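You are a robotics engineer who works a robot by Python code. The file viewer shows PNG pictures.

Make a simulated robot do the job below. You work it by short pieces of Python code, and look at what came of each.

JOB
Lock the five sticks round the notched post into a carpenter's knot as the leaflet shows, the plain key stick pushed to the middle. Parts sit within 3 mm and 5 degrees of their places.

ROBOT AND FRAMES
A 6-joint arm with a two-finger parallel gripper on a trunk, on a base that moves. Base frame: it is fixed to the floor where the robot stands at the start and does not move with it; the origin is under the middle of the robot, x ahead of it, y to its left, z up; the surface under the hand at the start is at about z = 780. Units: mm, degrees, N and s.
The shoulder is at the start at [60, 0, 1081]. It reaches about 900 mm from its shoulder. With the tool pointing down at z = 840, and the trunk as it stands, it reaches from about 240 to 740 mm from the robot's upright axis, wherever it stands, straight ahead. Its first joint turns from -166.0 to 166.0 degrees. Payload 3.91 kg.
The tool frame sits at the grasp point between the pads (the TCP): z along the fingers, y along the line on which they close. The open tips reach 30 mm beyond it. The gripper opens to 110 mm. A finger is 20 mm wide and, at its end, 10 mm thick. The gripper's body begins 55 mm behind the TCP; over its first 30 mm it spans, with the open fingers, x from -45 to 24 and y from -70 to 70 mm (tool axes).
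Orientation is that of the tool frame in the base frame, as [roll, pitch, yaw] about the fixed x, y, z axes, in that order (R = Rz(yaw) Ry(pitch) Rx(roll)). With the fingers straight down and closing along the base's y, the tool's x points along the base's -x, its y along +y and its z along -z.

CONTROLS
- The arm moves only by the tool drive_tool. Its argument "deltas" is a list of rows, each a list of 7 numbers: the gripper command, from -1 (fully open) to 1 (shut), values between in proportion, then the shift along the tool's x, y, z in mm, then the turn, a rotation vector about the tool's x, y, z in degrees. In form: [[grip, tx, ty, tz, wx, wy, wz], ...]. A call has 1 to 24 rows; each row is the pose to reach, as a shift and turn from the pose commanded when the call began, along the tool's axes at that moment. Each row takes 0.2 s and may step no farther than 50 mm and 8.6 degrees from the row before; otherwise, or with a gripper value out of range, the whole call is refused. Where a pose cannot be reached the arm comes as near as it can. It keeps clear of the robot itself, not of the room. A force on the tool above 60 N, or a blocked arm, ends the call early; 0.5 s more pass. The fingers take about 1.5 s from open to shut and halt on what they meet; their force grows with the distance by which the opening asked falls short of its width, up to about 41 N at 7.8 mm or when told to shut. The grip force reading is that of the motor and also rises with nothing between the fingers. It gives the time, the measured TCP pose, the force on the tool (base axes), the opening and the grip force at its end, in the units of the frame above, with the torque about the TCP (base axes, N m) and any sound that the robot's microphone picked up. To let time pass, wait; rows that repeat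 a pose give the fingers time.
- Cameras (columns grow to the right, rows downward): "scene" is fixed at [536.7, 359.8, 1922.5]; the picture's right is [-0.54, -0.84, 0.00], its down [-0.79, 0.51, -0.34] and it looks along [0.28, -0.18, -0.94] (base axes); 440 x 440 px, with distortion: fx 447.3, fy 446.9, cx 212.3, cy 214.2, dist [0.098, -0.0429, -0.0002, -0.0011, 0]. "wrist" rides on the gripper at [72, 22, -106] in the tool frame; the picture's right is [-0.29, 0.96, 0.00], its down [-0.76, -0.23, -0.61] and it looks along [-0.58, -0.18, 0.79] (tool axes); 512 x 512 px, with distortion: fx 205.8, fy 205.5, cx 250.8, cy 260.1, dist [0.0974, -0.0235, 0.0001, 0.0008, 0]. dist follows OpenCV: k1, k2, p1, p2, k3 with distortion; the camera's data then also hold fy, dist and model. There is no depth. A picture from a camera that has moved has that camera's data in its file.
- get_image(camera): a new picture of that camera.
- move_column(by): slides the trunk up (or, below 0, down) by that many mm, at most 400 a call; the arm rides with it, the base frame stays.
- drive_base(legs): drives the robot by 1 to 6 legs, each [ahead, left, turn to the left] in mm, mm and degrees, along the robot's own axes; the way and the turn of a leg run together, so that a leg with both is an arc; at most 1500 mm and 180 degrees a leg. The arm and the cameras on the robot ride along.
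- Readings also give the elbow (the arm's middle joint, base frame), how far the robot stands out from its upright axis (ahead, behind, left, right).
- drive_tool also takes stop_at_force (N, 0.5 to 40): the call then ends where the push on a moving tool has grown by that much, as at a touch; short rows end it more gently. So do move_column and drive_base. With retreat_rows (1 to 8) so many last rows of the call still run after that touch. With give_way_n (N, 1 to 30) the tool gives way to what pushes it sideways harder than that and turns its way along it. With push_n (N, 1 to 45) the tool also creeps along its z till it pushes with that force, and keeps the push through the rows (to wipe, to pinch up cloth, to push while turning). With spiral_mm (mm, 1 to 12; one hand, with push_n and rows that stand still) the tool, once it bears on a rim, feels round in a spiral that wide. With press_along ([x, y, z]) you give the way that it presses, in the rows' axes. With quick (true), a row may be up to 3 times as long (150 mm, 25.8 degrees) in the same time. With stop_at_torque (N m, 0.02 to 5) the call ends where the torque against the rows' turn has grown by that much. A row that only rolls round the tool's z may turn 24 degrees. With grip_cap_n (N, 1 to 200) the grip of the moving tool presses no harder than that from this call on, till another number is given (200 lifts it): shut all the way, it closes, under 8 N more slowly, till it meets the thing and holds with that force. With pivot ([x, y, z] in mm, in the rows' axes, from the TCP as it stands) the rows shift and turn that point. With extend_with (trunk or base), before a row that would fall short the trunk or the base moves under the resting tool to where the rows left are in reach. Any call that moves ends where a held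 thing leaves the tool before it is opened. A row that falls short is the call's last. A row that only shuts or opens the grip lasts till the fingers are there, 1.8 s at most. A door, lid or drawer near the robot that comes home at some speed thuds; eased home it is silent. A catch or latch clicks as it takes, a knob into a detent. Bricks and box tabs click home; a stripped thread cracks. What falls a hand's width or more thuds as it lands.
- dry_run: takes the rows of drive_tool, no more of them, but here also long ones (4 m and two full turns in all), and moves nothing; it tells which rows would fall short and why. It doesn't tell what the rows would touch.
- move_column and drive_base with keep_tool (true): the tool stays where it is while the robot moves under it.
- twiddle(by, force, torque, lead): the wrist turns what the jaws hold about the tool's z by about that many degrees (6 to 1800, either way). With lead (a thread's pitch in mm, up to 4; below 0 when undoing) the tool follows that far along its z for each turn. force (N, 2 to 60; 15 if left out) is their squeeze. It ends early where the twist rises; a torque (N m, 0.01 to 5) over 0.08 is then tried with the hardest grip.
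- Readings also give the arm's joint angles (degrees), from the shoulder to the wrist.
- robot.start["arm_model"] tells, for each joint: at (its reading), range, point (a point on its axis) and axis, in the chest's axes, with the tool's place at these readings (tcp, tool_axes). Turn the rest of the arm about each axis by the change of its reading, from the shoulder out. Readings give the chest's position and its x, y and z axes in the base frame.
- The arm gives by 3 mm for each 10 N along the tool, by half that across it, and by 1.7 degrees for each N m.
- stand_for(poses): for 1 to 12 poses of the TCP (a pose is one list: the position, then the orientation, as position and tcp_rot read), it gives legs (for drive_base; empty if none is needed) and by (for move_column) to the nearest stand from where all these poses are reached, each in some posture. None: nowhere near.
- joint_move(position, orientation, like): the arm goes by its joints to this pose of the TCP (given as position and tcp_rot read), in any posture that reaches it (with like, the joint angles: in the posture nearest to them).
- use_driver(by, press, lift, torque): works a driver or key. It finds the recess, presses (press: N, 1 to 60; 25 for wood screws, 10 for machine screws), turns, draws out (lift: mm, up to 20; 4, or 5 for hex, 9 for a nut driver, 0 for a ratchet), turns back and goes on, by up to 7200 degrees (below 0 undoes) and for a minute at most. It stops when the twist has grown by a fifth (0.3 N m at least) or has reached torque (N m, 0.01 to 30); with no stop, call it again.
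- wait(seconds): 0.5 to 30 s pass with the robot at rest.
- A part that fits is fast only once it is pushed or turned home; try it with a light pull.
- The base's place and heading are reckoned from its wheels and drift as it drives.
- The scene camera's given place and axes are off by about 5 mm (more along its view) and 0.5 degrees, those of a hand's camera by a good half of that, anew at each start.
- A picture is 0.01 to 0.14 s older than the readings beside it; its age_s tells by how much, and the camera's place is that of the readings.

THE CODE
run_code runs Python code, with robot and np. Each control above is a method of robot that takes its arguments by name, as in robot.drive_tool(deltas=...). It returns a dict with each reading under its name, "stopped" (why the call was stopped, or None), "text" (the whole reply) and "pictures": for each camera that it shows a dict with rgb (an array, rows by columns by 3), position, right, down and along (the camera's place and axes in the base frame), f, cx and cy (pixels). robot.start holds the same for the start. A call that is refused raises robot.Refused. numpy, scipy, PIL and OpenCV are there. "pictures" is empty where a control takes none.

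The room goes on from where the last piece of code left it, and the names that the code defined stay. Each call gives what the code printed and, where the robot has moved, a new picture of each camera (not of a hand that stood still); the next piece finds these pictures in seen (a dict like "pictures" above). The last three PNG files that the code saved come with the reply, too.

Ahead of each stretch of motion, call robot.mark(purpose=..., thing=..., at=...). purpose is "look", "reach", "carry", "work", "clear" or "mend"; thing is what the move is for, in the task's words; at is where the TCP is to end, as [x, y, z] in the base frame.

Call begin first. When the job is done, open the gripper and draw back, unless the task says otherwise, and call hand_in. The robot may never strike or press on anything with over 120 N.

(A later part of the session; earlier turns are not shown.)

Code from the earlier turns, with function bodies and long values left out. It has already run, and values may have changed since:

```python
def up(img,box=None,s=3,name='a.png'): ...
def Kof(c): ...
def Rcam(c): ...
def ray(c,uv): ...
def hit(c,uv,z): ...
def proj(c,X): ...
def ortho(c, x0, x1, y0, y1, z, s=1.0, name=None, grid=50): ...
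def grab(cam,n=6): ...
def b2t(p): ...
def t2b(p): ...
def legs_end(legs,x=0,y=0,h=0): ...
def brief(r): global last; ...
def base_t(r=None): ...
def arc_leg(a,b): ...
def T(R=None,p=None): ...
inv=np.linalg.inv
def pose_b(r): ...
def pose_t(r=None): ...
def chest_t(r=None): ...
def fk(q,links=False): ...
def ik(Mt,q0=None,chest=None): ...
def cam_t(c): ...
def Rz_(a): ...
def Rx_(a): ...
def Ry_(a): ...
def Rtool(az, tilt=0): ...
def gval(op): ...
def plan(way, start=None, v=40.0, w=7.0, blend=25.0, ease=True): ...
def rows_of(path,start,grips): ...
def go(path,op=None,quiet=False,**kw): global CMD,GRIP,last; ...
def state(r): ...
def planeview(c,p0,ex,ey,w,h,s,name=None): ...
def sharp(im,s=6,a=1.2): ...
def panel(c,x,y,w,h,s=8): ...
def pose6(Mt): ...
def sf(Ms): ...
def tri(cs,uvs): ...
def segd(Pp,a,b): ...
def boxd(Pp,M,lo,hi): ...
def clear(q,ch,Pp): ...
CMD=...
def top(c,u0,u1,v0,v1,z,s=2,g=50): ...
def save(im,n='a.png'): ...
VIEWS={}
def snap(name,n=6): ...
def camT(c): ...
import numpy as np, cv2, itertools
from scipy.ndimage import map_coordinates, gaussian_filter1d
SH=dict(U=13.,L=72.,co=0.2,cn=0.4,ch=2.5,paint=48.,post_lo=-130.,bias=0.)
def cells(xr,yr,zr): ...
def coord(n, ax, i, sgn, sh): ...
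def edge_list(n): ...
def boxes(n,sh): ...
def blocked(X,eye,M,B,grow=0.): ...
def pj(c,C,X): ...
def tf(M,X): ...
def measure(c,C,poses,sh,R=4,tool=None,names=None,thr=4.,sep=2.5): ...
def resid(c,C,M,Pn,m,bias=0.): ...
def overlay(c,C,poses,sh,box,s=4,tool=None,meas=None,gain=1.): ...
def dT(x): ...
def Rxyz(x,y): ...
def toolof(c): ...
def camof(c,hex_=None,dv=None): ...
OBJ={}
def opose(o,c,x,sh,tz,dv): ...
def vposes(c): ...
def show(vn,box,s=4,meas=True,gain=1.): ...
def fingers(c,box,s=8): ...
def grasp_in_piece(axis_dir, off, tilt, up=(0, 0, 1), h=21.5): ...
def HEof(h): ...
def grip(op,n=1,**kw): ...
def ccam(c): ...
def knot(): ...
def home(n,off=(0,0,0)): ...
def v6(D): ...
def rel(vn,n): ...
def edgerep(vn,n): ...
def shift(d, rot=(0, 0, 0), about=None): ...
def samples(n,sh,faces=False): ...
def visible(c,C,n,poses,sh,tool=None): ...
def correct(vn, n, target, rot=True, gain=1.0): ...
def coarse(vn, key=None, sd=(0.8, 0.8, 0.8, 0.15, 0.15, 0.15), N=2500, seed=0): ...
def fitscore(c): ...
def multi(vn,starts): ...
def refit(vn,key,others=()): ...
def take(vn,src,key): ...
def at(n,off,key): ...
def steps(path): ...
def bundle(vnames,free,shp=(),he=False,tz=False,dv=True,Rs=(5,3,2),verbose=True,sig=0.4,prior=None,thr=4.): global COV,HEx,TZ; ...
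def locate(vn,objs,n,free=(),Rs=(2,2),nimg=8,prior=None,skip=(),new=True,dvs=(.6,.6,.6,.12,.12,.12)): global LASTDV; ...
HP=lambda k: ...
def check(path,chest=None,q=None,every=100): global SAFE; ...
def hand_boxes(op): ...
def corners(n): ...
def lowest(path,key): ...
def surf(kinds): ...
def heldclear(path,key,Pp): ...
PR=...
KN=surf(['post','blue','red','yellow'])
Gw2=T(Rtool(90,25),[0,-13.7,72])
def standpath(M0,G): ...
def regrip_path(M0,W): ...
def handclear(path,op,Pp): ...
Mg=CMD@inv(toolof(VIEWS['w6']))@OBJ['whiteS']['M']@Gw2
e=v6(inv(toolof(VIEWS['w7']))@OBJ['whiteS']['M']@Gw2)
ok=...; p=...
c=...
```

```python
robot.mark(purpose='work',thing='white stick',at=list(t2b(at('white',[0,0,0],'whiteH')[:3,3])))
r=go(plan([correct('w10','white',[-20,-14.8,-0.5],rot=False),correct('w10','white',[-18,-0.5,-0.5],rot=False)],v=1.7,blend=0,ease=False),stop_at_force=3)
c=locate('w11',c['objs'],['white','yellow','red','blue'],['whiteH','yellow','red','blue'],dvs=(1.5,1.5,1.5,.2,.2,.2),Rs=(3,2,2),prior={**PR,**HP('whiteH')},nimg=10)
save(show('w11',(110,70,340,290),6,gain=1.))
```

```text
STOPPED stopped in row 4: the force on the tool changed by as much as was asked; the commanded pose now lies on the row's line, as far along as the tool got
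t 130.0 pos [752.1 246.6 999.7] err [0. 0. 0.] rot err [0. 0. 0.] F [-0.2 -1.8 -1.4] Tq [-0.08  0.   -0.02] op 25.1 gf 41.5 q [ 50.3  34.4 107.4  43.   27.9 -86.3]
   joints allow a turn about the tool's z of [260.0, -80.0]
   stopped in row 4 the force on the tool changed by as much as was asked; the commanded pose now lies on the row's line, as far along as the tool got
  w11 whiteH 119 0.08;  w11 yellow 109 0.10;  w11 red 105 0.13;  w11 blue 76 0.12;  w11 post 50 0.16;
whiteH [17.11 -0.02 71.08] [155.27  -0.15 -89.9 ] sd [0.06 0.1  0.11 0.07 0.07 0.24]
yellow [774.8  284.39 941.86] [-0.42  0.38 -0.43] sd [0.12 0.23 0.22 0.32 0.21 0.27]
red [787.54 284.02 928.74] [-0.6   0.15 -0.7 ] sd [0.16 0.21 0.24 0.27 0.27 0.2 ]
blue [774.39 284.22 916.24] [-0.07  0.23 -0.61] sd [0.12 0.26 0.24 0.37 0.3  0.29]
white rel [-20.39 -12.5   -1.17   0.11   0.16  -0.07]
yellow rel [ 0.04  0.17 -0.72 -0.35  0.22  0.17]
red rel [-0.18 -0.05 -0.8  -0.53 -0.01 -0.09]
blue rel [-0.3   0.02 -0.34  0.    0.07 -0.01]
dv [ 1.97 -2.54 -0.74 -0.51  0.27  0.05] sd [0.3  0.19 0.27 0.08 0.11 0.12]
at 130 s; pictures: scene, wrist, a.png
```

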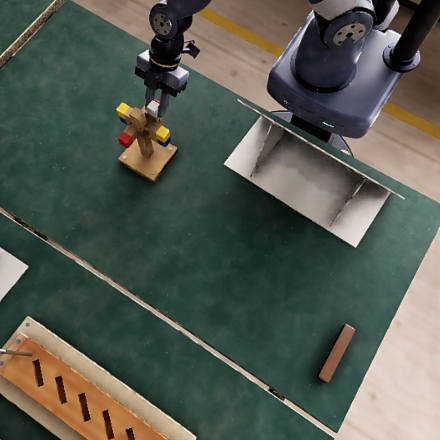

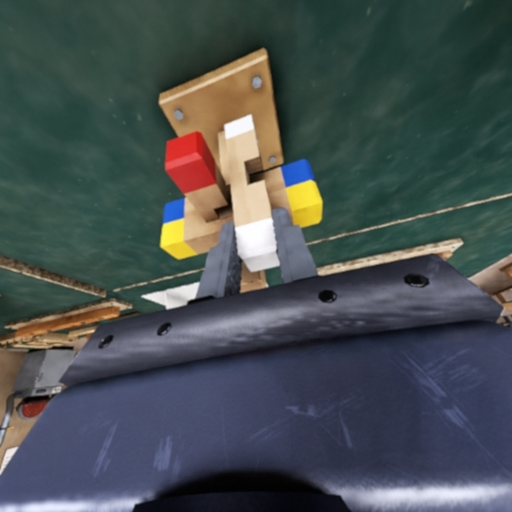

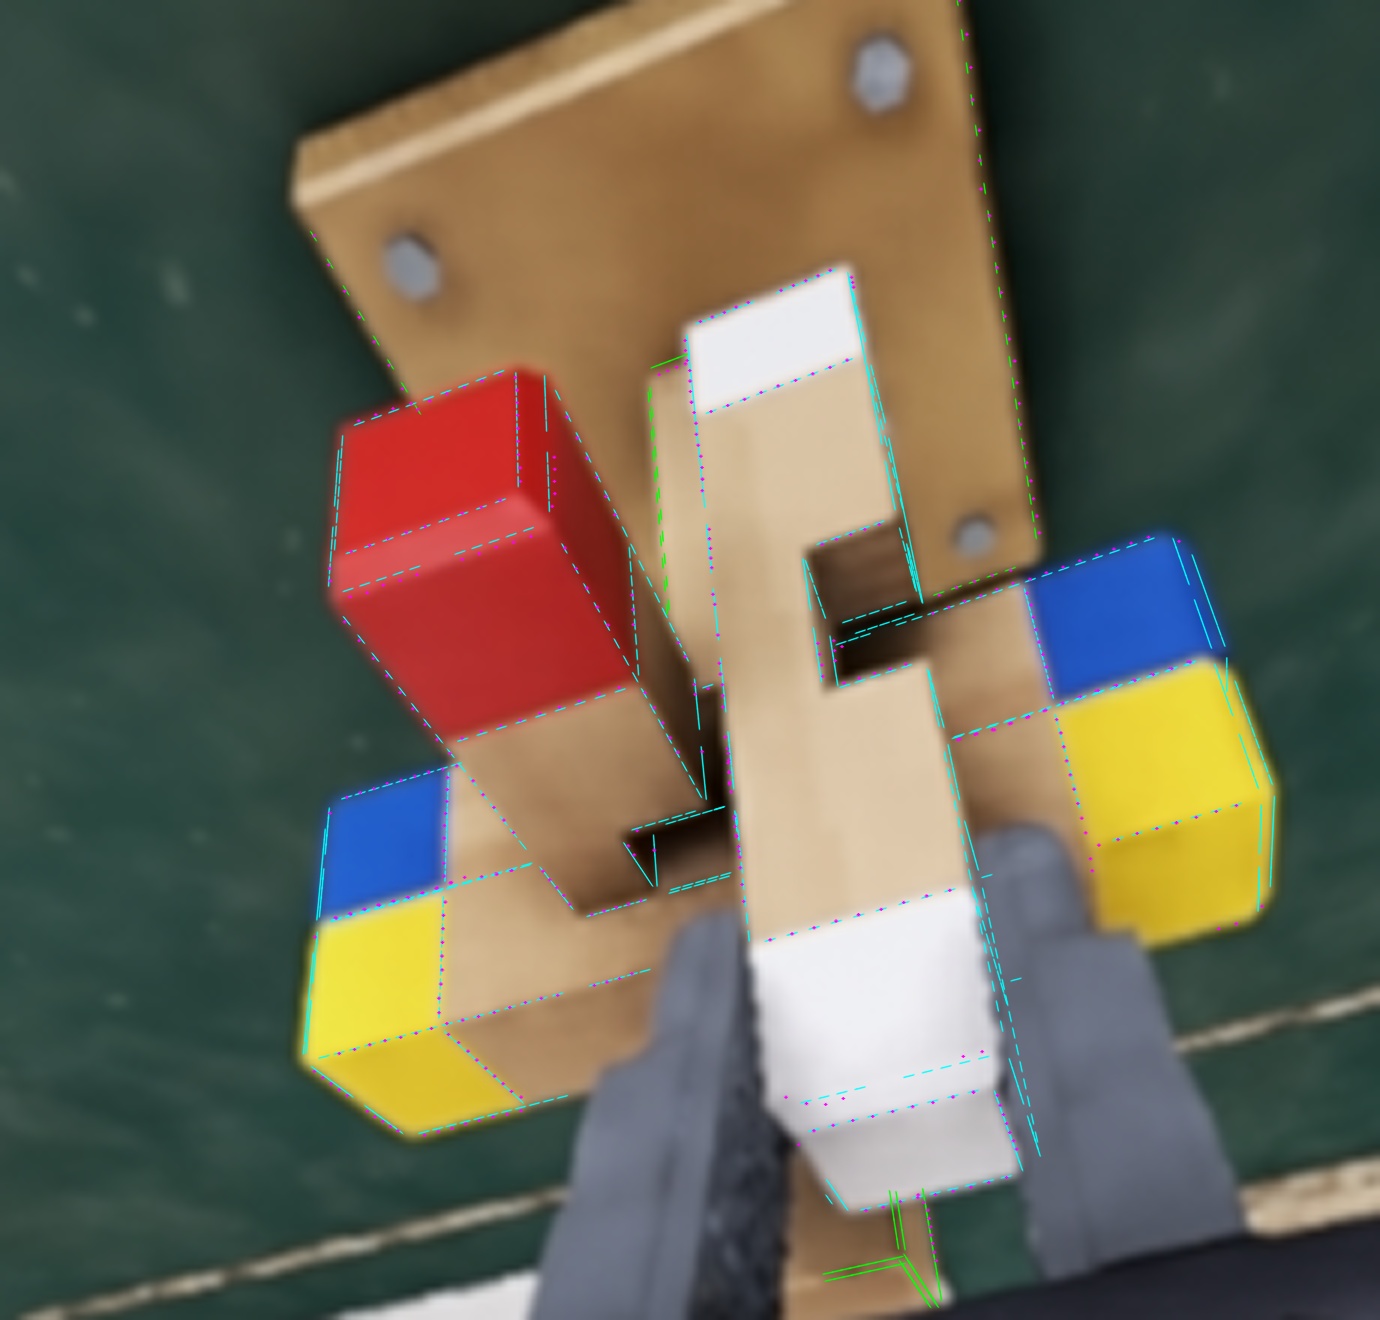

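```python
M=shift([0.3,-1.0,0.8])
r=go([shift([0,-0.8,0.2]),M,M])
c=locate('w12',c['objs'],['white','yellow','blue'],['whiteH','yellow','red','blue'],dvs=(1.5,1.5,1.5,.2,.2,.2),Rs=(3,2,2),prior={**PR,**HP('whiteH')},nimg=10)
z=v6(rel('w12','white'))[2]
if -0.75<z<0.05:
    r=go(plan([shift([1.5,12.8,0])],v=1.7,blend=0,ease=False),stop_at_force=3)
    c=locate('w13',c['objs'],['white','yellow','red','blue'],['whiteH','yellow','red','blue'],dvs=(1.5,1.5,1.5,.2,.2,.2),Rs=(3,2,2),prior={**PR,**HP('whiteH')},nimg=10)
    save(show('w13',(110,70,340,290),5,gain=1.))
```

```text
t 130.7 pos [752.  245.9 999.8] err [-0.4  0.3 -0.7] rot err [-0.   -0.09 -0.04] F [-0.   0.2 -1.1] Tq [-0.01 -0.06 -0.02] op 25.1 gf 40.9 q [ 50.5  34.3 107.3  43.1  28.  -86.6]
   joints allow a turn about the tool's z of [260.0, -80.0]
  w12 whiteH 119 0.08;  w12 yellow 121 0.10;  w12 red 105 0.17;  w12 blue 72 0.10;  w12 post 50 0.09;
whiteH [17.11 -0.01 71.09] [155.27  -0.14 -89.88] sd [0.07 0.1  0.11 0.07 0.07 0.24]
yellow [774.84 284.18 941.73] [ 0.3   0.14 -0.8 ] sd [0.12 0.23 0.23 0.33 0.22 0.26]
red [787.68 283.98 928.66] [ 0.2   0.36 -0.83] sd [0.16 0.2  0.25 0.27 0.28 0.2 ]
blue [774.4  284.25 916.25] [ 0.75  0.51 -0.43] sd [0.12 0.26 0.25 0.36 0.33 0.3 ]
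white rel [-19.4  -12.58  -0.33   0.22   0.11  -0.11]
yellow rel [ 0.08 -0.04 -0.84  0.37 -0.02 -0.2 ]
blue rel [-0.29  0.05 -0.33  0.82  0.36  0.17]
dv [ 0.4  -1.89 -0.58 -0.6   0.33  0.06] sd [0.29 0.19 0.27 0.08 0.1  0.12]
t 132.6 pos [756.  259.1 999.3] err [ 2.   0.7 -1.2] rot err [-0.   -0.09 -0.04] F [-0.6  0.5 -1. ] Tq [-0.01 -0.    0.  ] op 25.1 gf 40.5 q [ 49.2  35.2 105.6  41.9  28.1 -84.1]
   joints allow a turn about the tool's z of [250.0, -90.0]
  w13 whiteH 103 0.08;  w13 yellow 139 0.10;  w13 red 128 0.15;  w13 blue 93 0.12;  w13 post 44 0.20;
whiteH [17.11 -0.02 71.08] [155.29  -0.14 -89.88] sd [0.07 0.11 0.12 0.07 0.07 0.24]
yellow [774.82 284.33 941.74] [-0.1   0.34 -0.58] sd [0.13 0.22 0.22 0.29 0.19 0.24]
red [787.59 283.98 928.67] [-0.45  0.21 -0.74] sd [0.16 0.2  0.24 0.25 0.24 0.2 ]
blue [774.38 284.13 916.21] [-0.    0.57 -0.37] sd [0.12 0.25 0.24 0.35 0.24 0.22]
white rel [-18.08  -0.62  -0.88   0.04   0.14  -0.08]
yellow rel [ 0.06  0.1  -0.84 -0.03  0.19  0.02]
red rel [-0.13 -0.09 -0.87 -0.38  0.05 -0.14]
blue rel [-0.31 -0.07 -0.36  0.07  0.41  0.23]
dv [ 1.14 -2.   -1.59 -0.53  0.38  0.02] sd [0.3  0.18 0.24 0.08 0.18 0.11]
at 133 s; pictures: scene, wrist, a.png
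```

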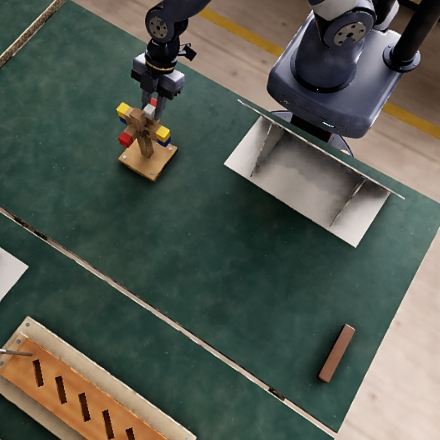

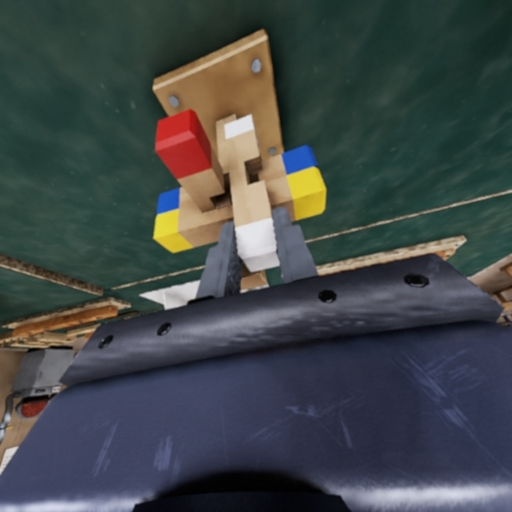

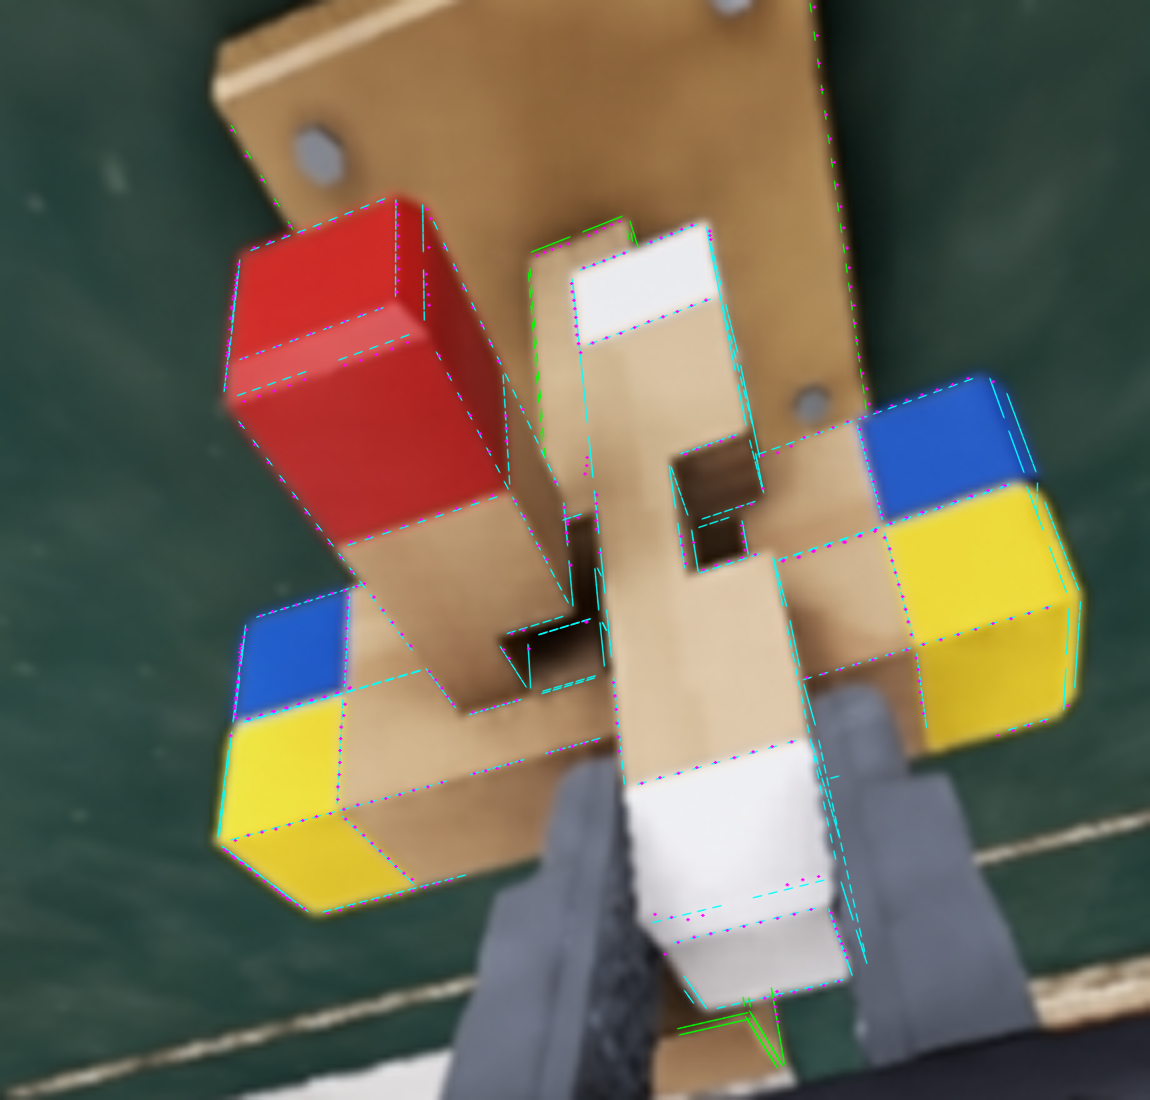

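```python
r=go(plan([correct('w13','white',[-15,-0.05,-0.6],rot=False)],v=1.5,blend=0,ease=False),stop_at_force=4)
c=locate('w14',c['objs'],['white','red'],['whiteH','yellow','red','blue'],dvs=(1.5,1.5,1.5,.2,.2,.2),Rs=(3,2,2),prior={**PR,**HP('whiteH')},nimg=10)
e=v6(rel('w14','white'))
if -0.4<e[1]<0.25:
    r=go(plan([shift([0.2-e[0],0,0])],v=1.7,blend=0,ease=False),stop_at_force=4)
    c=locate('w15',c['objs'],['white','yellow','red','blue'],['whiteH','yellow','red','blue'],dvs=(1.5,1.5,1.5,.2,.2,.2),Rs=(3,2,2),prior={**PR,**HP('whiteH')},nimg=10)
    save(show('w15',(130,70,360,290),5,gain=1.))
```

```text
t 133.6 pos [758.6 258.8 999.9] err [ 1.4 -0.2 -0.9] rot err [-0.   -0.09 -0.04] F [ 1.  -0.2  0. ] Tq [-0.01  0.03 -0.01] op 25.1 gf 41.0 q [ 49.4  35.4 105.1  41.4  28.4 -83.7]
   joints allow a turn about the tool's z of [250.0, -90.0]
  w14 whiteH 111 0.08;  w14 yellow 146 0.11;  w14 red 126 0.11;  w14 blue 81 0.14;  w14 post 61 0.16;
whiteH [17.11 -0.   71.09] [155.27  -0.13 -89.87] sd [0.06 0.11 0.12 0.08 0.07 0.24]
yellow [774.8  284.32 941.82] [ 0.06  0.2  -0.69] sd [0.13 0.21 0.17 0.29 0.2  0.23]
red [787.63 283.97 928.71] [-0.28  0.08 -0.75] sd [0.16 0.19 0.23 0.25 0.24 0.19]
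blue [774.41 284.26 916.28] [ 0.22  0.43 -0.41] sd [0.12 0.24 0.23 0.36 0.29 0.25]
white rel [-15.6    0.16  -0.42   0.01   0.04  -0.12]
red rel [-0.1  -0.1  -0.83 -0.21 -0.08 -0.15]
dv [ 1.21 -1.95 -0.92 -0.54  0.42  0.  ] sd [0.28 0.19 0.18 0.08 0.18 0.12]
t 136.0 pos [774.9 258.9 999.9] err [ 1.9  0.1 -0.8] rot err [ 0.2  -0.36  0.03] F [-0.3 -0.9 -1. ] Tq [-0.07  0.08  0.  ] op 25.1 gf 40.7 q [ 50.9  36.5 102.9  40.4  29.7 -84. ]
   joints allow a turn about the tool's z of [250.0, -90.0]
  w15 whiteH 68 0.06;  w15 yellow 115 0.10;  w15 red 102 0.16;  w15 blue 74 0.09;  w15 post 55 0.19;
whiteH [17.11  0.02 71.09] [155.27  -0.17 -89.86] sd [0.1  0.11 0.13 0.08 0.11 0.26]
yellow [774.8  284.25 941.78] [-0.3   0.04 -0.01] sd [0.16 0.21 0.16 0.32 0.26 0.3 ]
red [787.83 284.11 928.89] [-0.35  0.18  0.65] sd [0.18 0.19 0.23 0.25 0.28 0.21]
blue [774.42 283.95 916.21] [0.35 0.06 0.29] sd [0.15 0.23 0.21 0.42 0.36 0.29]
white rel [ 0.74 -0.24  0.22  0.13 -0.33 -0.18]
yellow rel [ 0.04  0.03 -0.79 -0.23 -0.12  0.59]
red rel [ 0.11  0.04 -0.65 -0.29  0.02  1.26]
blue rel [-0.27 -0.25 -0.36  0.42 -0.1   0.9 ]
dv [ 2.12 -0.44 -0.74 -0.29  0.48  0.03] sd [0.28 0.23 0.18 0.08 0.18 0.12]
at 136 s; pictures: scene, wrist, a.png
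```

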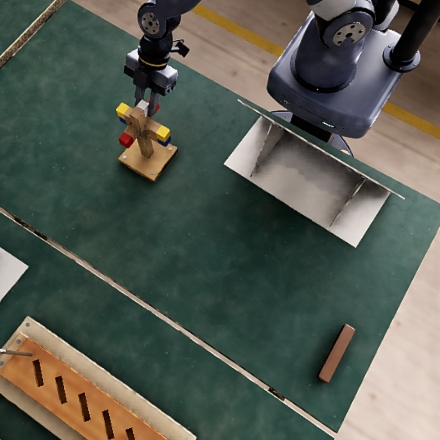

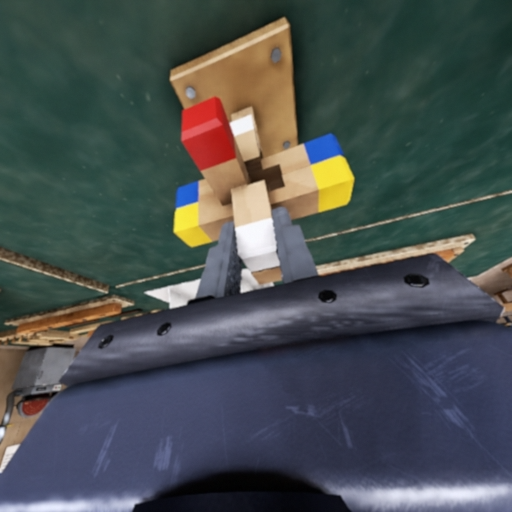

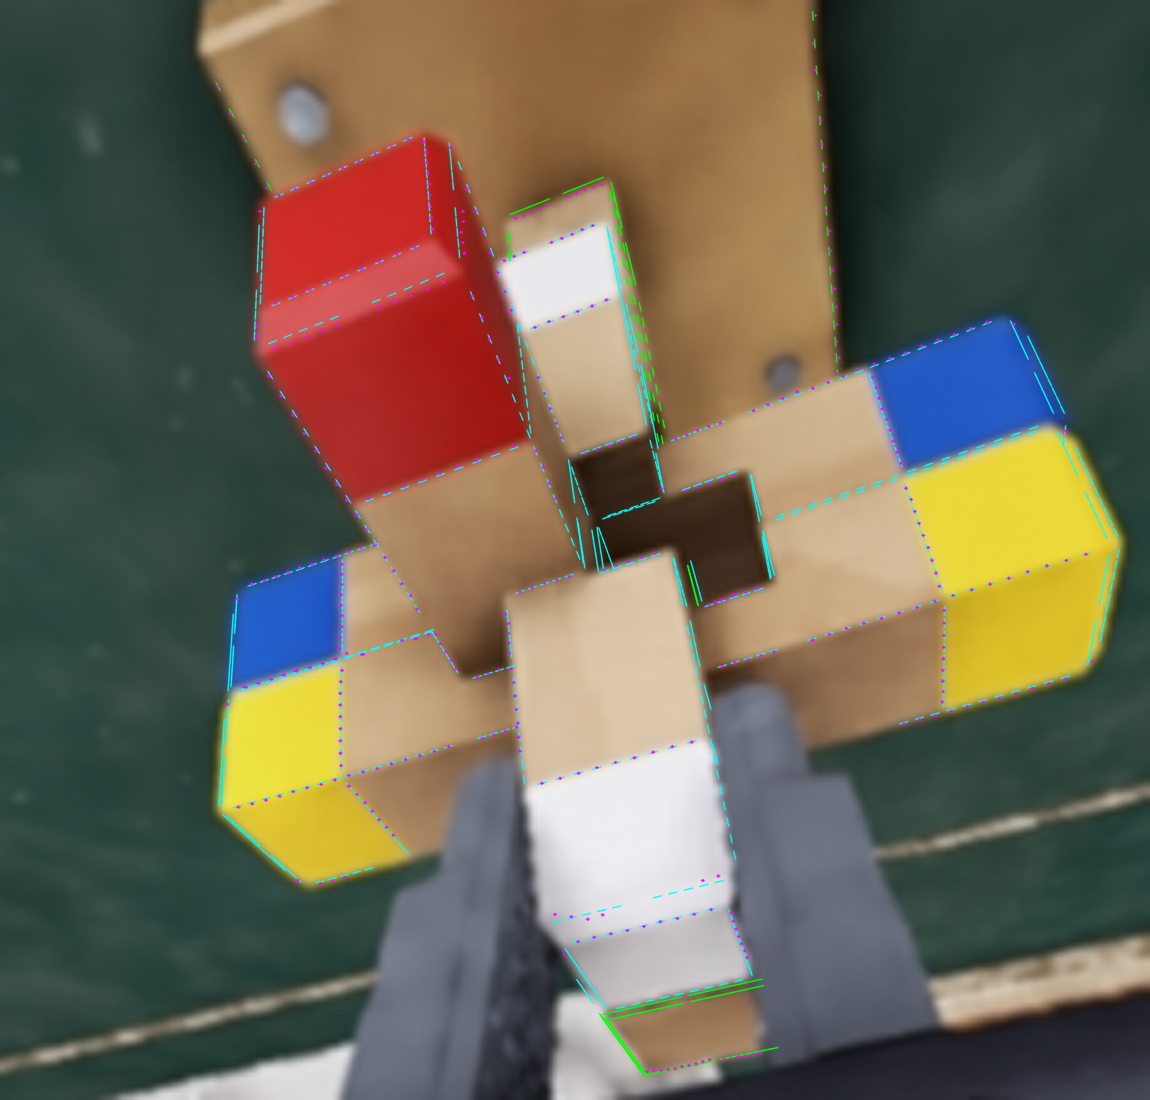

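```python
r=go([shift([-0.3,0,-0.9])],quiet=True)
robot.mark(purpose='clear',thing='white stick',at=list(t2b([770,245,1065])))
r=go([CMD.copy()],op=30,quiet=True);r=go([CMD.copy()],op=50)
r=go(plan([CMD@T(None,[0,0,-15]),T(None,[0,-14,62])@CMD],v=25,blend=8))
OBJ['white']=dict(kind='white',mode='free',M=home('white',[0.4,-0.1,-1.1]));PR['white']=(OBJ['white']['M'].copy(),[.6,.3,.4,.8,1.,1.])
c=locate('w16',['white','yellow','red','blue','post'],['white','yellow','red','blue'],['white','yellow','red','blue'],dvs=(1.5,1.5,1.5,.2,.2,.2),Rs=(3,2,2),prior=PR,nimg=10)
save(show('w16',(150,60,350,260),5,gain=1.))
KN=surf(['post','blue','red','yellow','white']);OBJ['key0']['M'][2,3]=792
for tl in (20,25,30,35):
    G=T(Rtool(90,tl),[0,-53-22.5*np.tan(np.radians(tl)),22.5]);print(tl)
    q=check([OBJ['key0']['M']@G],q=[-40,75,0,60,-30,35,60])
    q=check([home('key',[0,-y,0])@G for y in(150,100,25)])
```

```text
t 138.0 pos [775.  258.5 997.6] err [ 2.4 -0.3 -2.2] rot err [ 0.3  -0.46 -0.01] F [ 0.5 -0.  -0.6] Tq [ 0.03  0.01 -0.02] op 50.1 gf 0.1 q [ 50.9  36.6 103.   40.9  29.4 -84.5]
   mean force [-0.24, 0.17, 0.04]
   joints allow a turn about the tool's z of [250.0, -90.0]
t 139.4 pos [ 772.7  244.1 1060.6] err [ 0.1 -0.6 -1.2] rot err [ 0.3  -0.37  0.03] F [-0.1 -0.4  0.1] Tq [-0.01 -0.   -0.03] op 50.1 gf 0.0 q [ 52.5  27.4 102.8  32.6  37.6 -76. ]
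   joints allow a turn about the tool's z of [240.0, -90.0]
  w16 white 69 0.07;  w16 yellow 129 0.09;  w16 red 87 0.13;  w16 blue 70 0.08;  w16 post 48 0.10;
white [774.86 271.08 928.45] [-0.05  0.03 -0.94] sd [0.23 0.21 0.32 0.2  0.23 0.58]
yellow [774.66 284.19 941.72] [ 0.32 -0.09 -0.05] sd [0.16 0.2  0.2  0.34 0.35 0.31]
red [787.79 284.08 928.79] [-0.08  0.11  0.34] sd [0.18 0.19 0.26 0.28 0.37 0.23]
blue [774.35 283.89 916.17] [0.41 0.08 0.25] sd [0.15 0.22 0.26 0.51 0.42 0.28]
white rel [ 0.27 -0.13 -1.13  0.02 -0.13 -0.33]
yellow rel [-0.1  -0.03 -0.86  0.39 -0.25  0.55]
red rel [ 0.06  0.   -0.74 -0.01 -0.05  0.94]
blue rel [-0.34 -0.31 -0.4   0.47 -0.07  0.85]
dv [ 0.45 -1.69 -0.59 -0.27  0.47  0.22] sd [0.39 0.32 0.27 0.1  0.17 0.14]
20
rows 1 qmin [-41.  78.  55. -24.  35.  60.] qmax [-41.  78.  55. -24.  35.  60.] end [-41.  78.  55. -24.  35.  60.] leaflet (54, 'fore', 0) knot (400, 'up', 0) err 0.0 OK
rows 3 qmin [  55.   36.  110.   42.   25. -117.] qmax [ 75.  40. 120.  47.  27. -92.] end [ 55.  40. 110.  42.  25. -92.] leaflet (95, 'hand', 2) knot (0, 'hand', 2) err 0.0 OK
25
rows 1 qmin [-43.  77.  58. -35.  30.  71.] qmax [-43.  77.  58. -35.  30.  71.] end [-43.  77.  58. -35.  30.  71.] leaflet (42, 'fore', 0) knot (401, 'up', 0) err 0.0 OK
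rows 3 qmin [  58.   37.  112.   57.   25. -130.] qmax [  79.   40.  121.   59.   30. -109.] end [  58.   40.  112.   57.   25. -109.] leaflet (95, 'hand', 2) knot (0, 'hand', 2) err 0.0 OK
30
rows 1 qmin [-44.  77.  61. -48.  28.  85.] qmax [-44.  77.  61. -48.  28.  85.] end [-44.  77.  61. -48.  28.  85.] leaflet (29, 'fore', 0) knot (402, 'up', 0) err 0.0 OK
rows 3 qmin [  60.   38.  113.   64.   27. -140.] qmax [  82.   41.  121.   70.   33. -124.] end [  60.   41.  113.   70.   27. -124.] leaflet (95, 'hand', 2) knot (0, 'hand', 2) err 0.0 OK
35
rows 1 qmin [-45.  77.  64. -63.  27. 100.] qmax [-45.  77.  64. -63.  27. 100.] end [-45.  77.  64. -63.  27. 100.] leaflet (15, 'fore', 0) knot (402, 'up', 0) err 0.0 NOT OK
rows 3 qmin [  63.   40.  115.   69.   31. -148.] qmax [  86.   42.  121.   81.   38. -137.] end [  63.   42.  115.   81.   31. -137.] leaflet (95, 'hand', 2) knot (0, 'hand', 2) err 0.0 OK
at 139 s; pictures: scene, wrist, a.png
```

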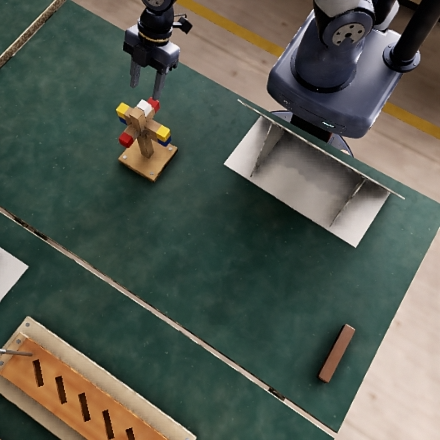

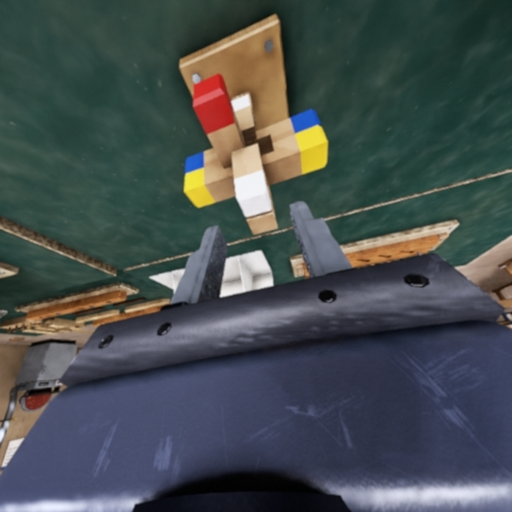

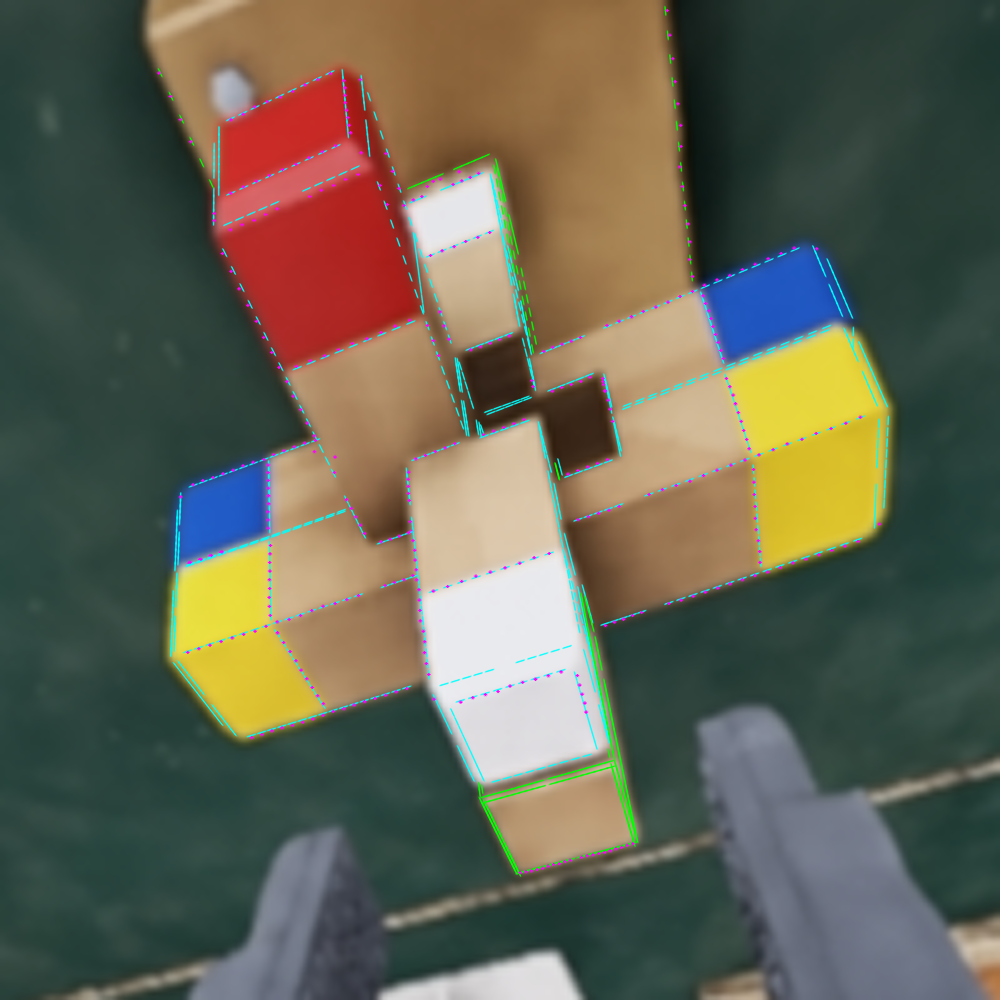

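```python
Gk=T(Rtool(90,25),[0,-66,22.5]);TZ=779.
Mg=OBJ['key0']['M']@Gk;Mpre=T(None,[0,0,40])@Mg
p=plan([T(Rtool(90,20),[730,300,1110]),T(Rtool(90,10),[560,450,1070]),T(Rtool(90,18),[160,450,950]),Mpre],v=45)
check(p+[Mg]);hc=handclear(p,50,KN);print(steps(p),hc[:8])
if SAFE and min(hc)>25:
    robot.mark(purpose='reach',thing='plain key stick',at=list(t2b(Mg[:3,3])))
    r=go(p)
    c=snap('k1');c['objs']=['key0'];coarse('k1','key0',sd=(3,3,0,0,0,1));ok=refit('k1','key0');save(show('k1',(170,100,350,290),5,gain=1.3))
```

```text
rows 22 qmin [-43.  25.  59. -35.  30. -69.] qmax [ 50.  77. 101.  29.  52.  72.] end [-43.  77.  59. -35.  30.  72.] leaflet (41, 'fore', 21) knot (39, 'hand', 0) err 0.0 OK
(21, np.float64(43.7), np.float64(2.54)) [38, 59, 72, 81, 107, 141, 170, 200]
t 144.6 pos [ 93.  428.3 850.2] err [ 1.9  2.1 -4.3] rot err [ 0.2  -0.36  0.02] F [ 0.1 -0.5 -0.4] Tq [-0.02 -0.   -0.01] op 50.1 gf 0.1 q [-42.5  71.9  62.  -34.   31.7  69.7]
   joints allow a turn about the tool's z of [100.0, -240.0]
  k1 key0 106 0.08;
key0 [ 92.84 496.88 792.69] [ 0.    0.   -0.78] sd [0.11 0.3  0.08]
{} HE [-4.19 -3.47  3.85  0.28  0.05  0.24] TZ 779.89 sd [0.33] cost 8.1
moved [ 0.21 -1.    0.69] ok True
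at 145 s; pictures: scene, wrist, a.png
```

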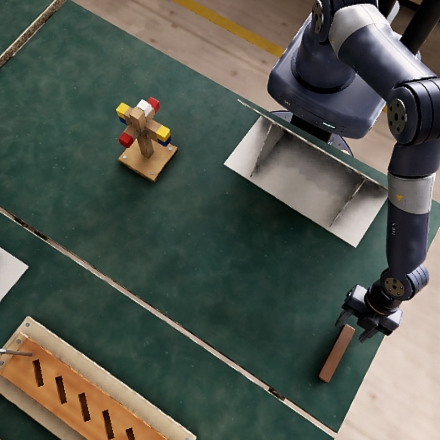

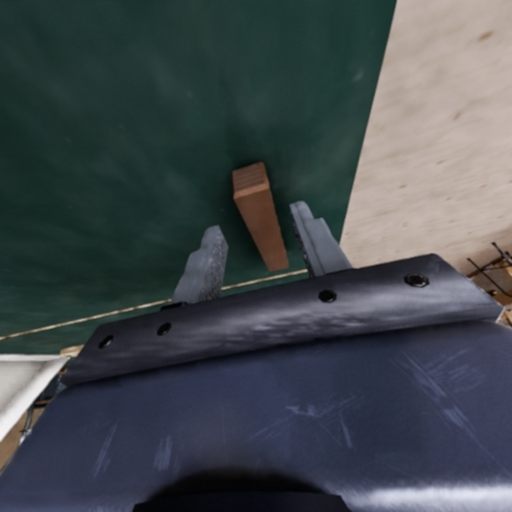

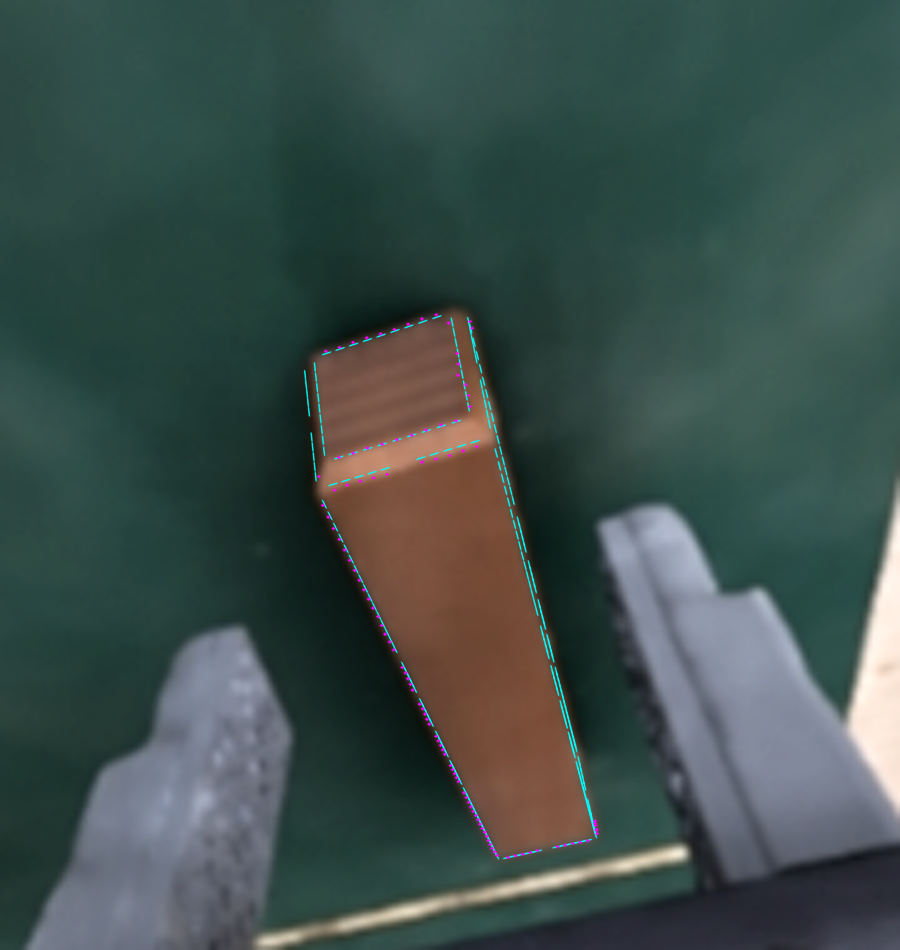

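```python
c=VIEWS['k1'];OBJ['keyF']=dict(kind='key',mode='free',M=OBJ['key0']['M'].copy());c['objs']=['keyF'];bundle(['k1'],['keyF'],dv=False,Rs=(2,2))
Mg=CMD@inv(toolof(VIEWS['k1']))@OBJ['key0']['M']@Gk
r=go(plan([Mg],v=10),stop_at_force=6)
ok=refit('k2','key0');Mh=inv(toolof(VIEWS['k2']))@OBJ['key0']['M'];e=v6(Mh@Gk);print(e)
if not r['stopped'] and np.abs(e[:3]).max()<3:
    ok=take('k3','key0','keyH');print(v6(inv(Mh)@OBJ['keyH']['M']))
    save(show('k3',(190,150,330,310),6,gain=1.3))
    p=plan([T(None,[0,0,60])@CMD,T(Rtool(90,20),[200,450,980]),T(Rtool(90,15),[600,440,1100]),T(Rtool(90,20),[730,290,1100]),at('key',[-12,-125,100],'keyH'),at('key',[-10,-125,0],'keyH')],v=48)
    check(p);print(steps(p),heldclear(p,'keyH',KN),lowest(p,'keyH'))
```

```text
k1 keyF 118 0.09;
keyF [ 92.55 495.   794.28] [-0.73 -1.04 -0.9 ] sd [0.09 0.48 0.39 0.16 0.49 0.08]
t 146.6 pos [ 92.3 429.6 811.6] err [ 2.8  0.6 -5. ] rot err [ 0.25 -0.58 -0.11] F [-0.3  0.7 -0.4] Tq [-0.01 -0.02  0.01] op 50.1 gf 0.0 q [-42.2  77.1  58.6 -34.9  30.2  71.4]
   joints allow a turn about the tool's z of [100.0, -240.0]
  k2 key0 78 0.08;
key0 [ 90.55 493.98 794.32] [ 0.    0.   -0.56] sd [0.23 0.53 0.15]
{} HE [-4.19 -3.47  3.85  0.28  0.05  0.24] TZ 781.52 sd [0.46] cost 4.9
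moved [-2.29 -2.9   1.63] ok True
[ 0.48  1.74 -3.87 -0.26 -0.09 -0.34]
at 147 s; pictures: scene, wrist
```

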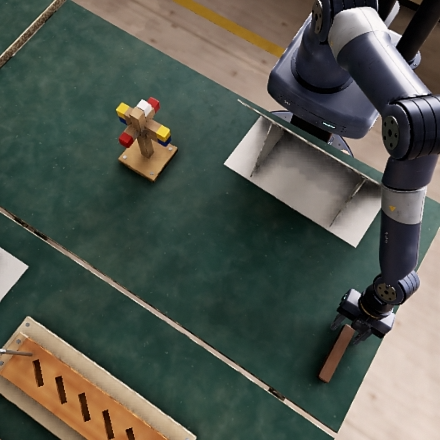

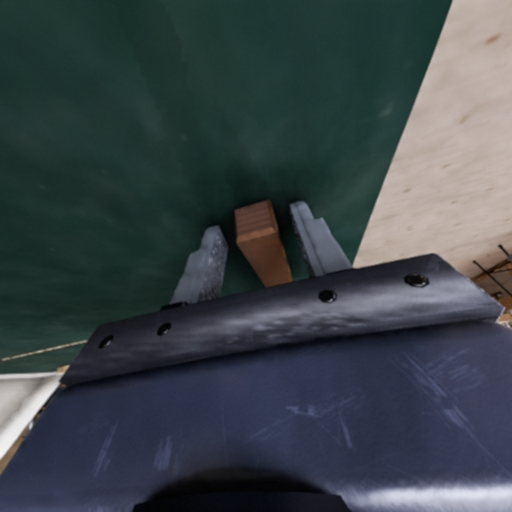

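```python
r=go([CMD@T(None,[0.3,1.7,-3.2])],quiet=True)
ok=take('k3','key0','keyH');c=VIEWS['k3'];print('held vs level',v6(inv(OBJ['key0']['M'])@toolof(c)@OBJ['keyH']['M']))
def linefit(c,p0,p1,R=4,n=40):
    p0=np.array(p0,float);p1=np.array(p1,float);t=(p1-p0)/np.linalg.norm(p1-p0);nr=np.array([-t[1],t[0]]);cc=ccam(c)
    d=ray(cc,[p0,p1]);img=c['rgb'].astype(float)
    for it in range(2):
        uv=proj(cc,cc['position']+100*(d[0]+np.linspace(0,1,n)[:,None]*(d[1]-d[0])))
        s=np.arange(-R-2,R+2.01,.125);q=uv[:,None]+s[None,:,None]*nr
        prof=np.stack([map_coordinates(img[...,k],[q[...,1],q[...,0]],order=1) for k in range(3)],-1)
        g=np.linalg.norm(gaussian_filter1d(prof,4,axis=1,order=1),axis=2);g[:,np.abs(s)>R]=0;j=g.argmax(1)
        lum=prof.sum(2);ii=np.arange(n);a=lum[ii,j-14];b=lum[ii,j+14]
        D=ray(cc,uv+(s[j]-SH['bias']*(a-b)/(a+b+1))[:,None]*nr);k=np.ones(n,bool)
        for _ in range(3):
            N=np.linalg.svd(D[k])[2][-1];e=D@N;k=np.abs(e)<3*np.median(np.abs(e))+1e-6
        d=d-np.outer(d@N,N);R=2.5
    return N,np.std(e[k])*205
def yaw_of(N): d=np.cross(N,[0,0,1]);d*=np.sign(d[1]);return np.degrees(np.arctan2(-d[0],d[1]))
def keyedge(c,M,x,y0,y1): 
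    uv=pj(c,camof(c),tf(M,np.array([[x,y0,12.8],[x,y1,12.8]])));return linefit(c,uv[0],uv[1],R=2.5)
cb=VIEWS['b0'];Nt,s_=linefit(cb,(410,8),(397,250));print('b0 table',yaw_of(Nt),s_)
Mb=T(Rz_(-.59),[91.78,492.22,790.54])
for x in(-12.8,12.8): N,s_=keyedge(cb,Mb,x,-65,30);print('b0 key',yaw_of(N),s_)
for vn,a,b,M,y1 in(('k1',(394,8),(343,245),OBJ['keyF']['M'],65),('k2',(448,8),(358,255),OBJ['key0']['M'],-8),('k3',(446,8),(357,255),toolof(c)@OBJ['keyH']['M'],-8)):
    Nt,s1=linefit(VIEWS[vn],a,b,R=8);Nk,s2=keyedge(VIEWS[vn],M,12.8,-66,y1);d=np.cross(Nt,Nk);d/=np.linalg.norm(d)*np.sign(d[1])
    print(vn,'table yaw',yaw_of(Nt),'key yaw',yaw_of(Nk),s1,s2,Nt,Nk,'pitch',np.degrees(d[2]))
save(show('k3',(190,150,330,310),6,gain=1.3))
```

```text
t 147.8 pos [ 90.9 428.9 815. ] err [ 3.1  1.5 -4.4] rot err [ 0.15 -0.58 -0.31] F [0.5 0.3 0.1] Tq [-0.04 -0.04  0.01] op 24.8 gf 41.0 q [-42.5  76.8  58.5 -34.6  30.7  71.3]
   mean force [0.15, -0.24, 0.55]
   joints allow a turn about the tool's z of [100.0, -240.0]
  k3 keyH 80 0.09;
keyH [-49.61  -0.04  49.06] [154.49   0.29 -89.96] sd [0.58 0.77 1.35 0.66 0.58 0.37]
held vs level [-0.79  2.86 -1.49 -0.6  -0.36 -0.56]
b0 table -0.594267388668179 0.06117162053152716
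b0 key -0.5962000420299395 0.060843778362161725
b0 key -0.5842284630046791 0.08319039558832382
k1 table yaw -0.8027971643887599 key yaw -0.796947462272913 0.04391692127347632 0.026622709030309315 [-0.9   0.01  0.44] [ 0.97 -0.01  0.26] pitch -0.007710937841727225
k2 table yaw -0.7665793121770753 key yaw -0.577082673790121 0.05292781149295131 0.062061648648407235 [ 0.83 -0.01 -0.56] [-0.92  0.01 -0.39] pitch -0.17201089348470816
k3 table yaw -0.6736482669812189 key yaw -0.702212575948637 0.04702577471007369 0.12129417979010607 [-0.85  0.01  0.53] [ 0.92 -0.01  0.39] pitch 0.027129103130560762
at 148 s; pictures: scene, wrist, a.png
```

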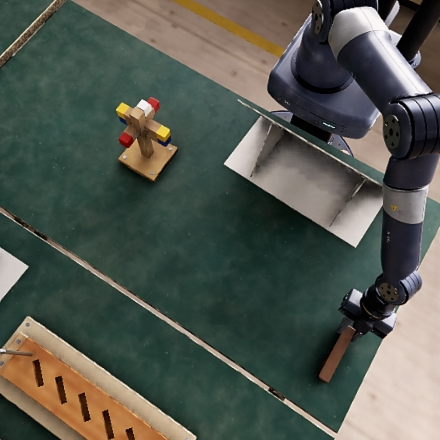

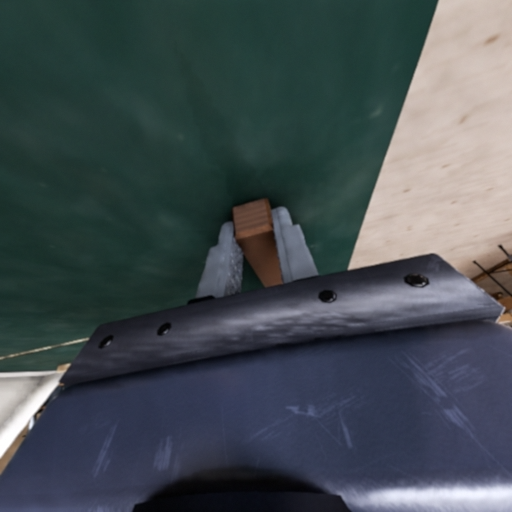

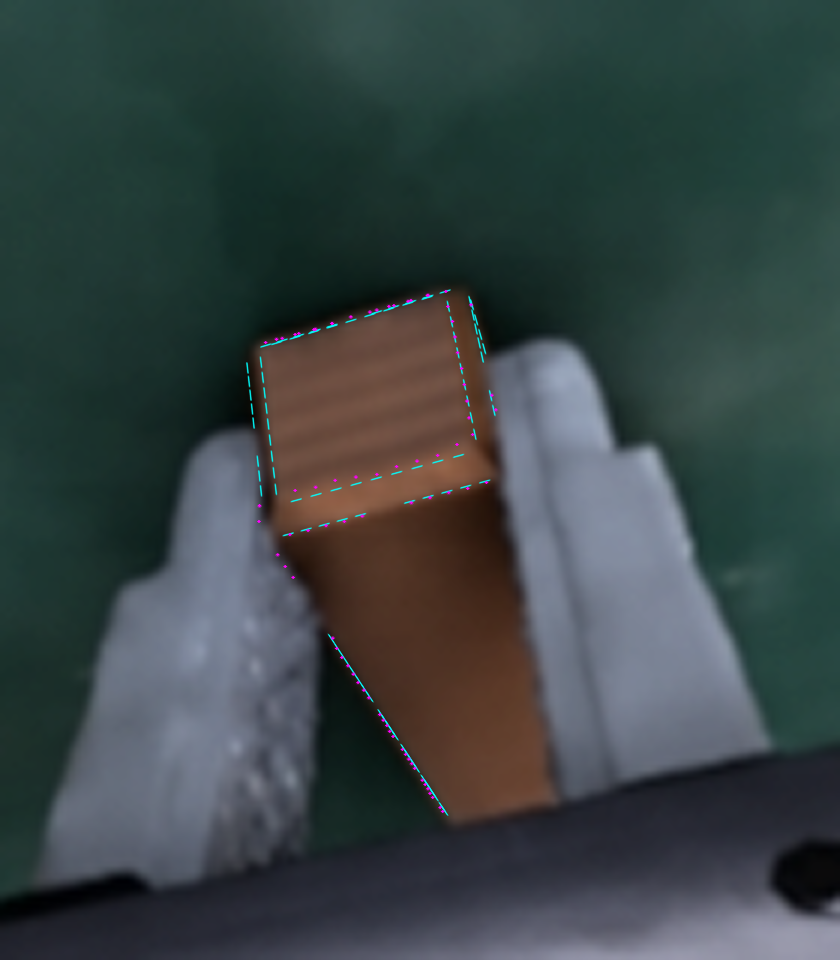

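```python
_samples=samples;_boxes=boxes
def shk(n,sh): return {**sh,'ch':sh['ch_key'],'L':sh['L_key']} if n=='key' else sh
def samples(n,sh,faces=False): return _samples(n,shk(n,sh),faces)
def boxes(n,sh): return _boxes(n,shk(n,sh))
SH.update(ch_key=2.7,co_key=0.35,L_key=72.)
for v in('k1','k2'): VIEWS[v]['objs']=['key0'];VIEWS[v]['dvs']=(1.5,1.5,1.5,.1,.05,.1)
VIEWS['k1']['dv']=np.r_[toolof(VIEWS['k1'])[:3,:3].T@np.array([-2.29,-2.9,1.63]),0,0,0]
bundle(['k1','k2'],['key0'],shp=('ch_key','co_key'),tz=True,Rs=(3,2,2))
c=VIEWS['k3'];OBJ['key1']=dict(kind='key',mode='table',M=T(Rz_(-0.7),(toolof(c)@OBJ['keyH']['M'])[:3,3]));TZ=OBJ['key1']['M'][2,3]-12.7+.7;c['objs']=['key1']
bundle(['k3'],['key1'],tz=True,dv=False,Rs=(3,2,2))
OBJ['keyH']['M']=inv(toolof(c))@OBJ['key1']['M'];print(OBJ['keyH']['M'],tf(OBJ['keyH']['M'],np.array([[0,-57.,0]])))
save(np.hstack([show('k3',(210,150,320,310),6,gain=1.3),show('k1',(210,150,320,310),6,gain=1.3)]))
p=plan([T(None,[0,0,60])@CMD,T(Rtool(90,20),[200,450,980]),T(Rtool(90,15),[600,440,1100]),T(Rtool(90,20),[730,290,1100]),at('key',[-14,-125,100],'keyH'),at('key',[-10,-125,0],'keyH')],v=48)
check(p);print(steps(p),heldclear(p,'keyH',KN),lowest(p,'keyH'))
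```

```text
k1 key0 115 0.07;  k2 key0 97 0.10;
key0 [ 91.86 496.92 792.09] [ 0.    0.   -0.72] sd [1.07 1.18 0.1 ]
{'ch_key': 2.58, 'co_key': -0.14} HE [-4.19 -3.47  3.85  0.28  0.05  0.24] TZ 778.96 sd [0.07 0.09 1.21] cost 21.1
  k3 key1 88 0.13;
key1 [ 89.6  498.27 792.06] [ 0.    0.   -0.75] sd [0.21 0.46 0.15]
{} HE [-4.19 -3.47  3.85  0.28  0.05  0.24] TZ 778.93 sd [0.4] cost 8.9
[[ -0.    -0.91  -0.42 -50.57]
 [ -1.     0.    -0.     0.17]
 [  0.     0.42  -0.91  50.35]
 [  0.     0.     0.     1.  ]] [[ 1.13 -0.04 26.34]]
rows 26 qmin [ -43.   17.   60.  -33.   28. -128.] qmax [ 74.  74. 121.  59.  49.  69.] end [  74.   36.  121.   59.   28. -128.] leaflet (54, 'fore', 0) knot (60, 'hand', 19) err 0.0 OK
(26, np.float64(46.2), np.float64(1.44)) [619, 613, 585, 553, 521, 483, 441, 400, 359, 321, 285, 252, 223, 201, 173, 135, 99, 73, 58, 45, 34, 25, 23, 27, 11, 10] 800.5957191522517
at 148 s; pictures: a.png
```

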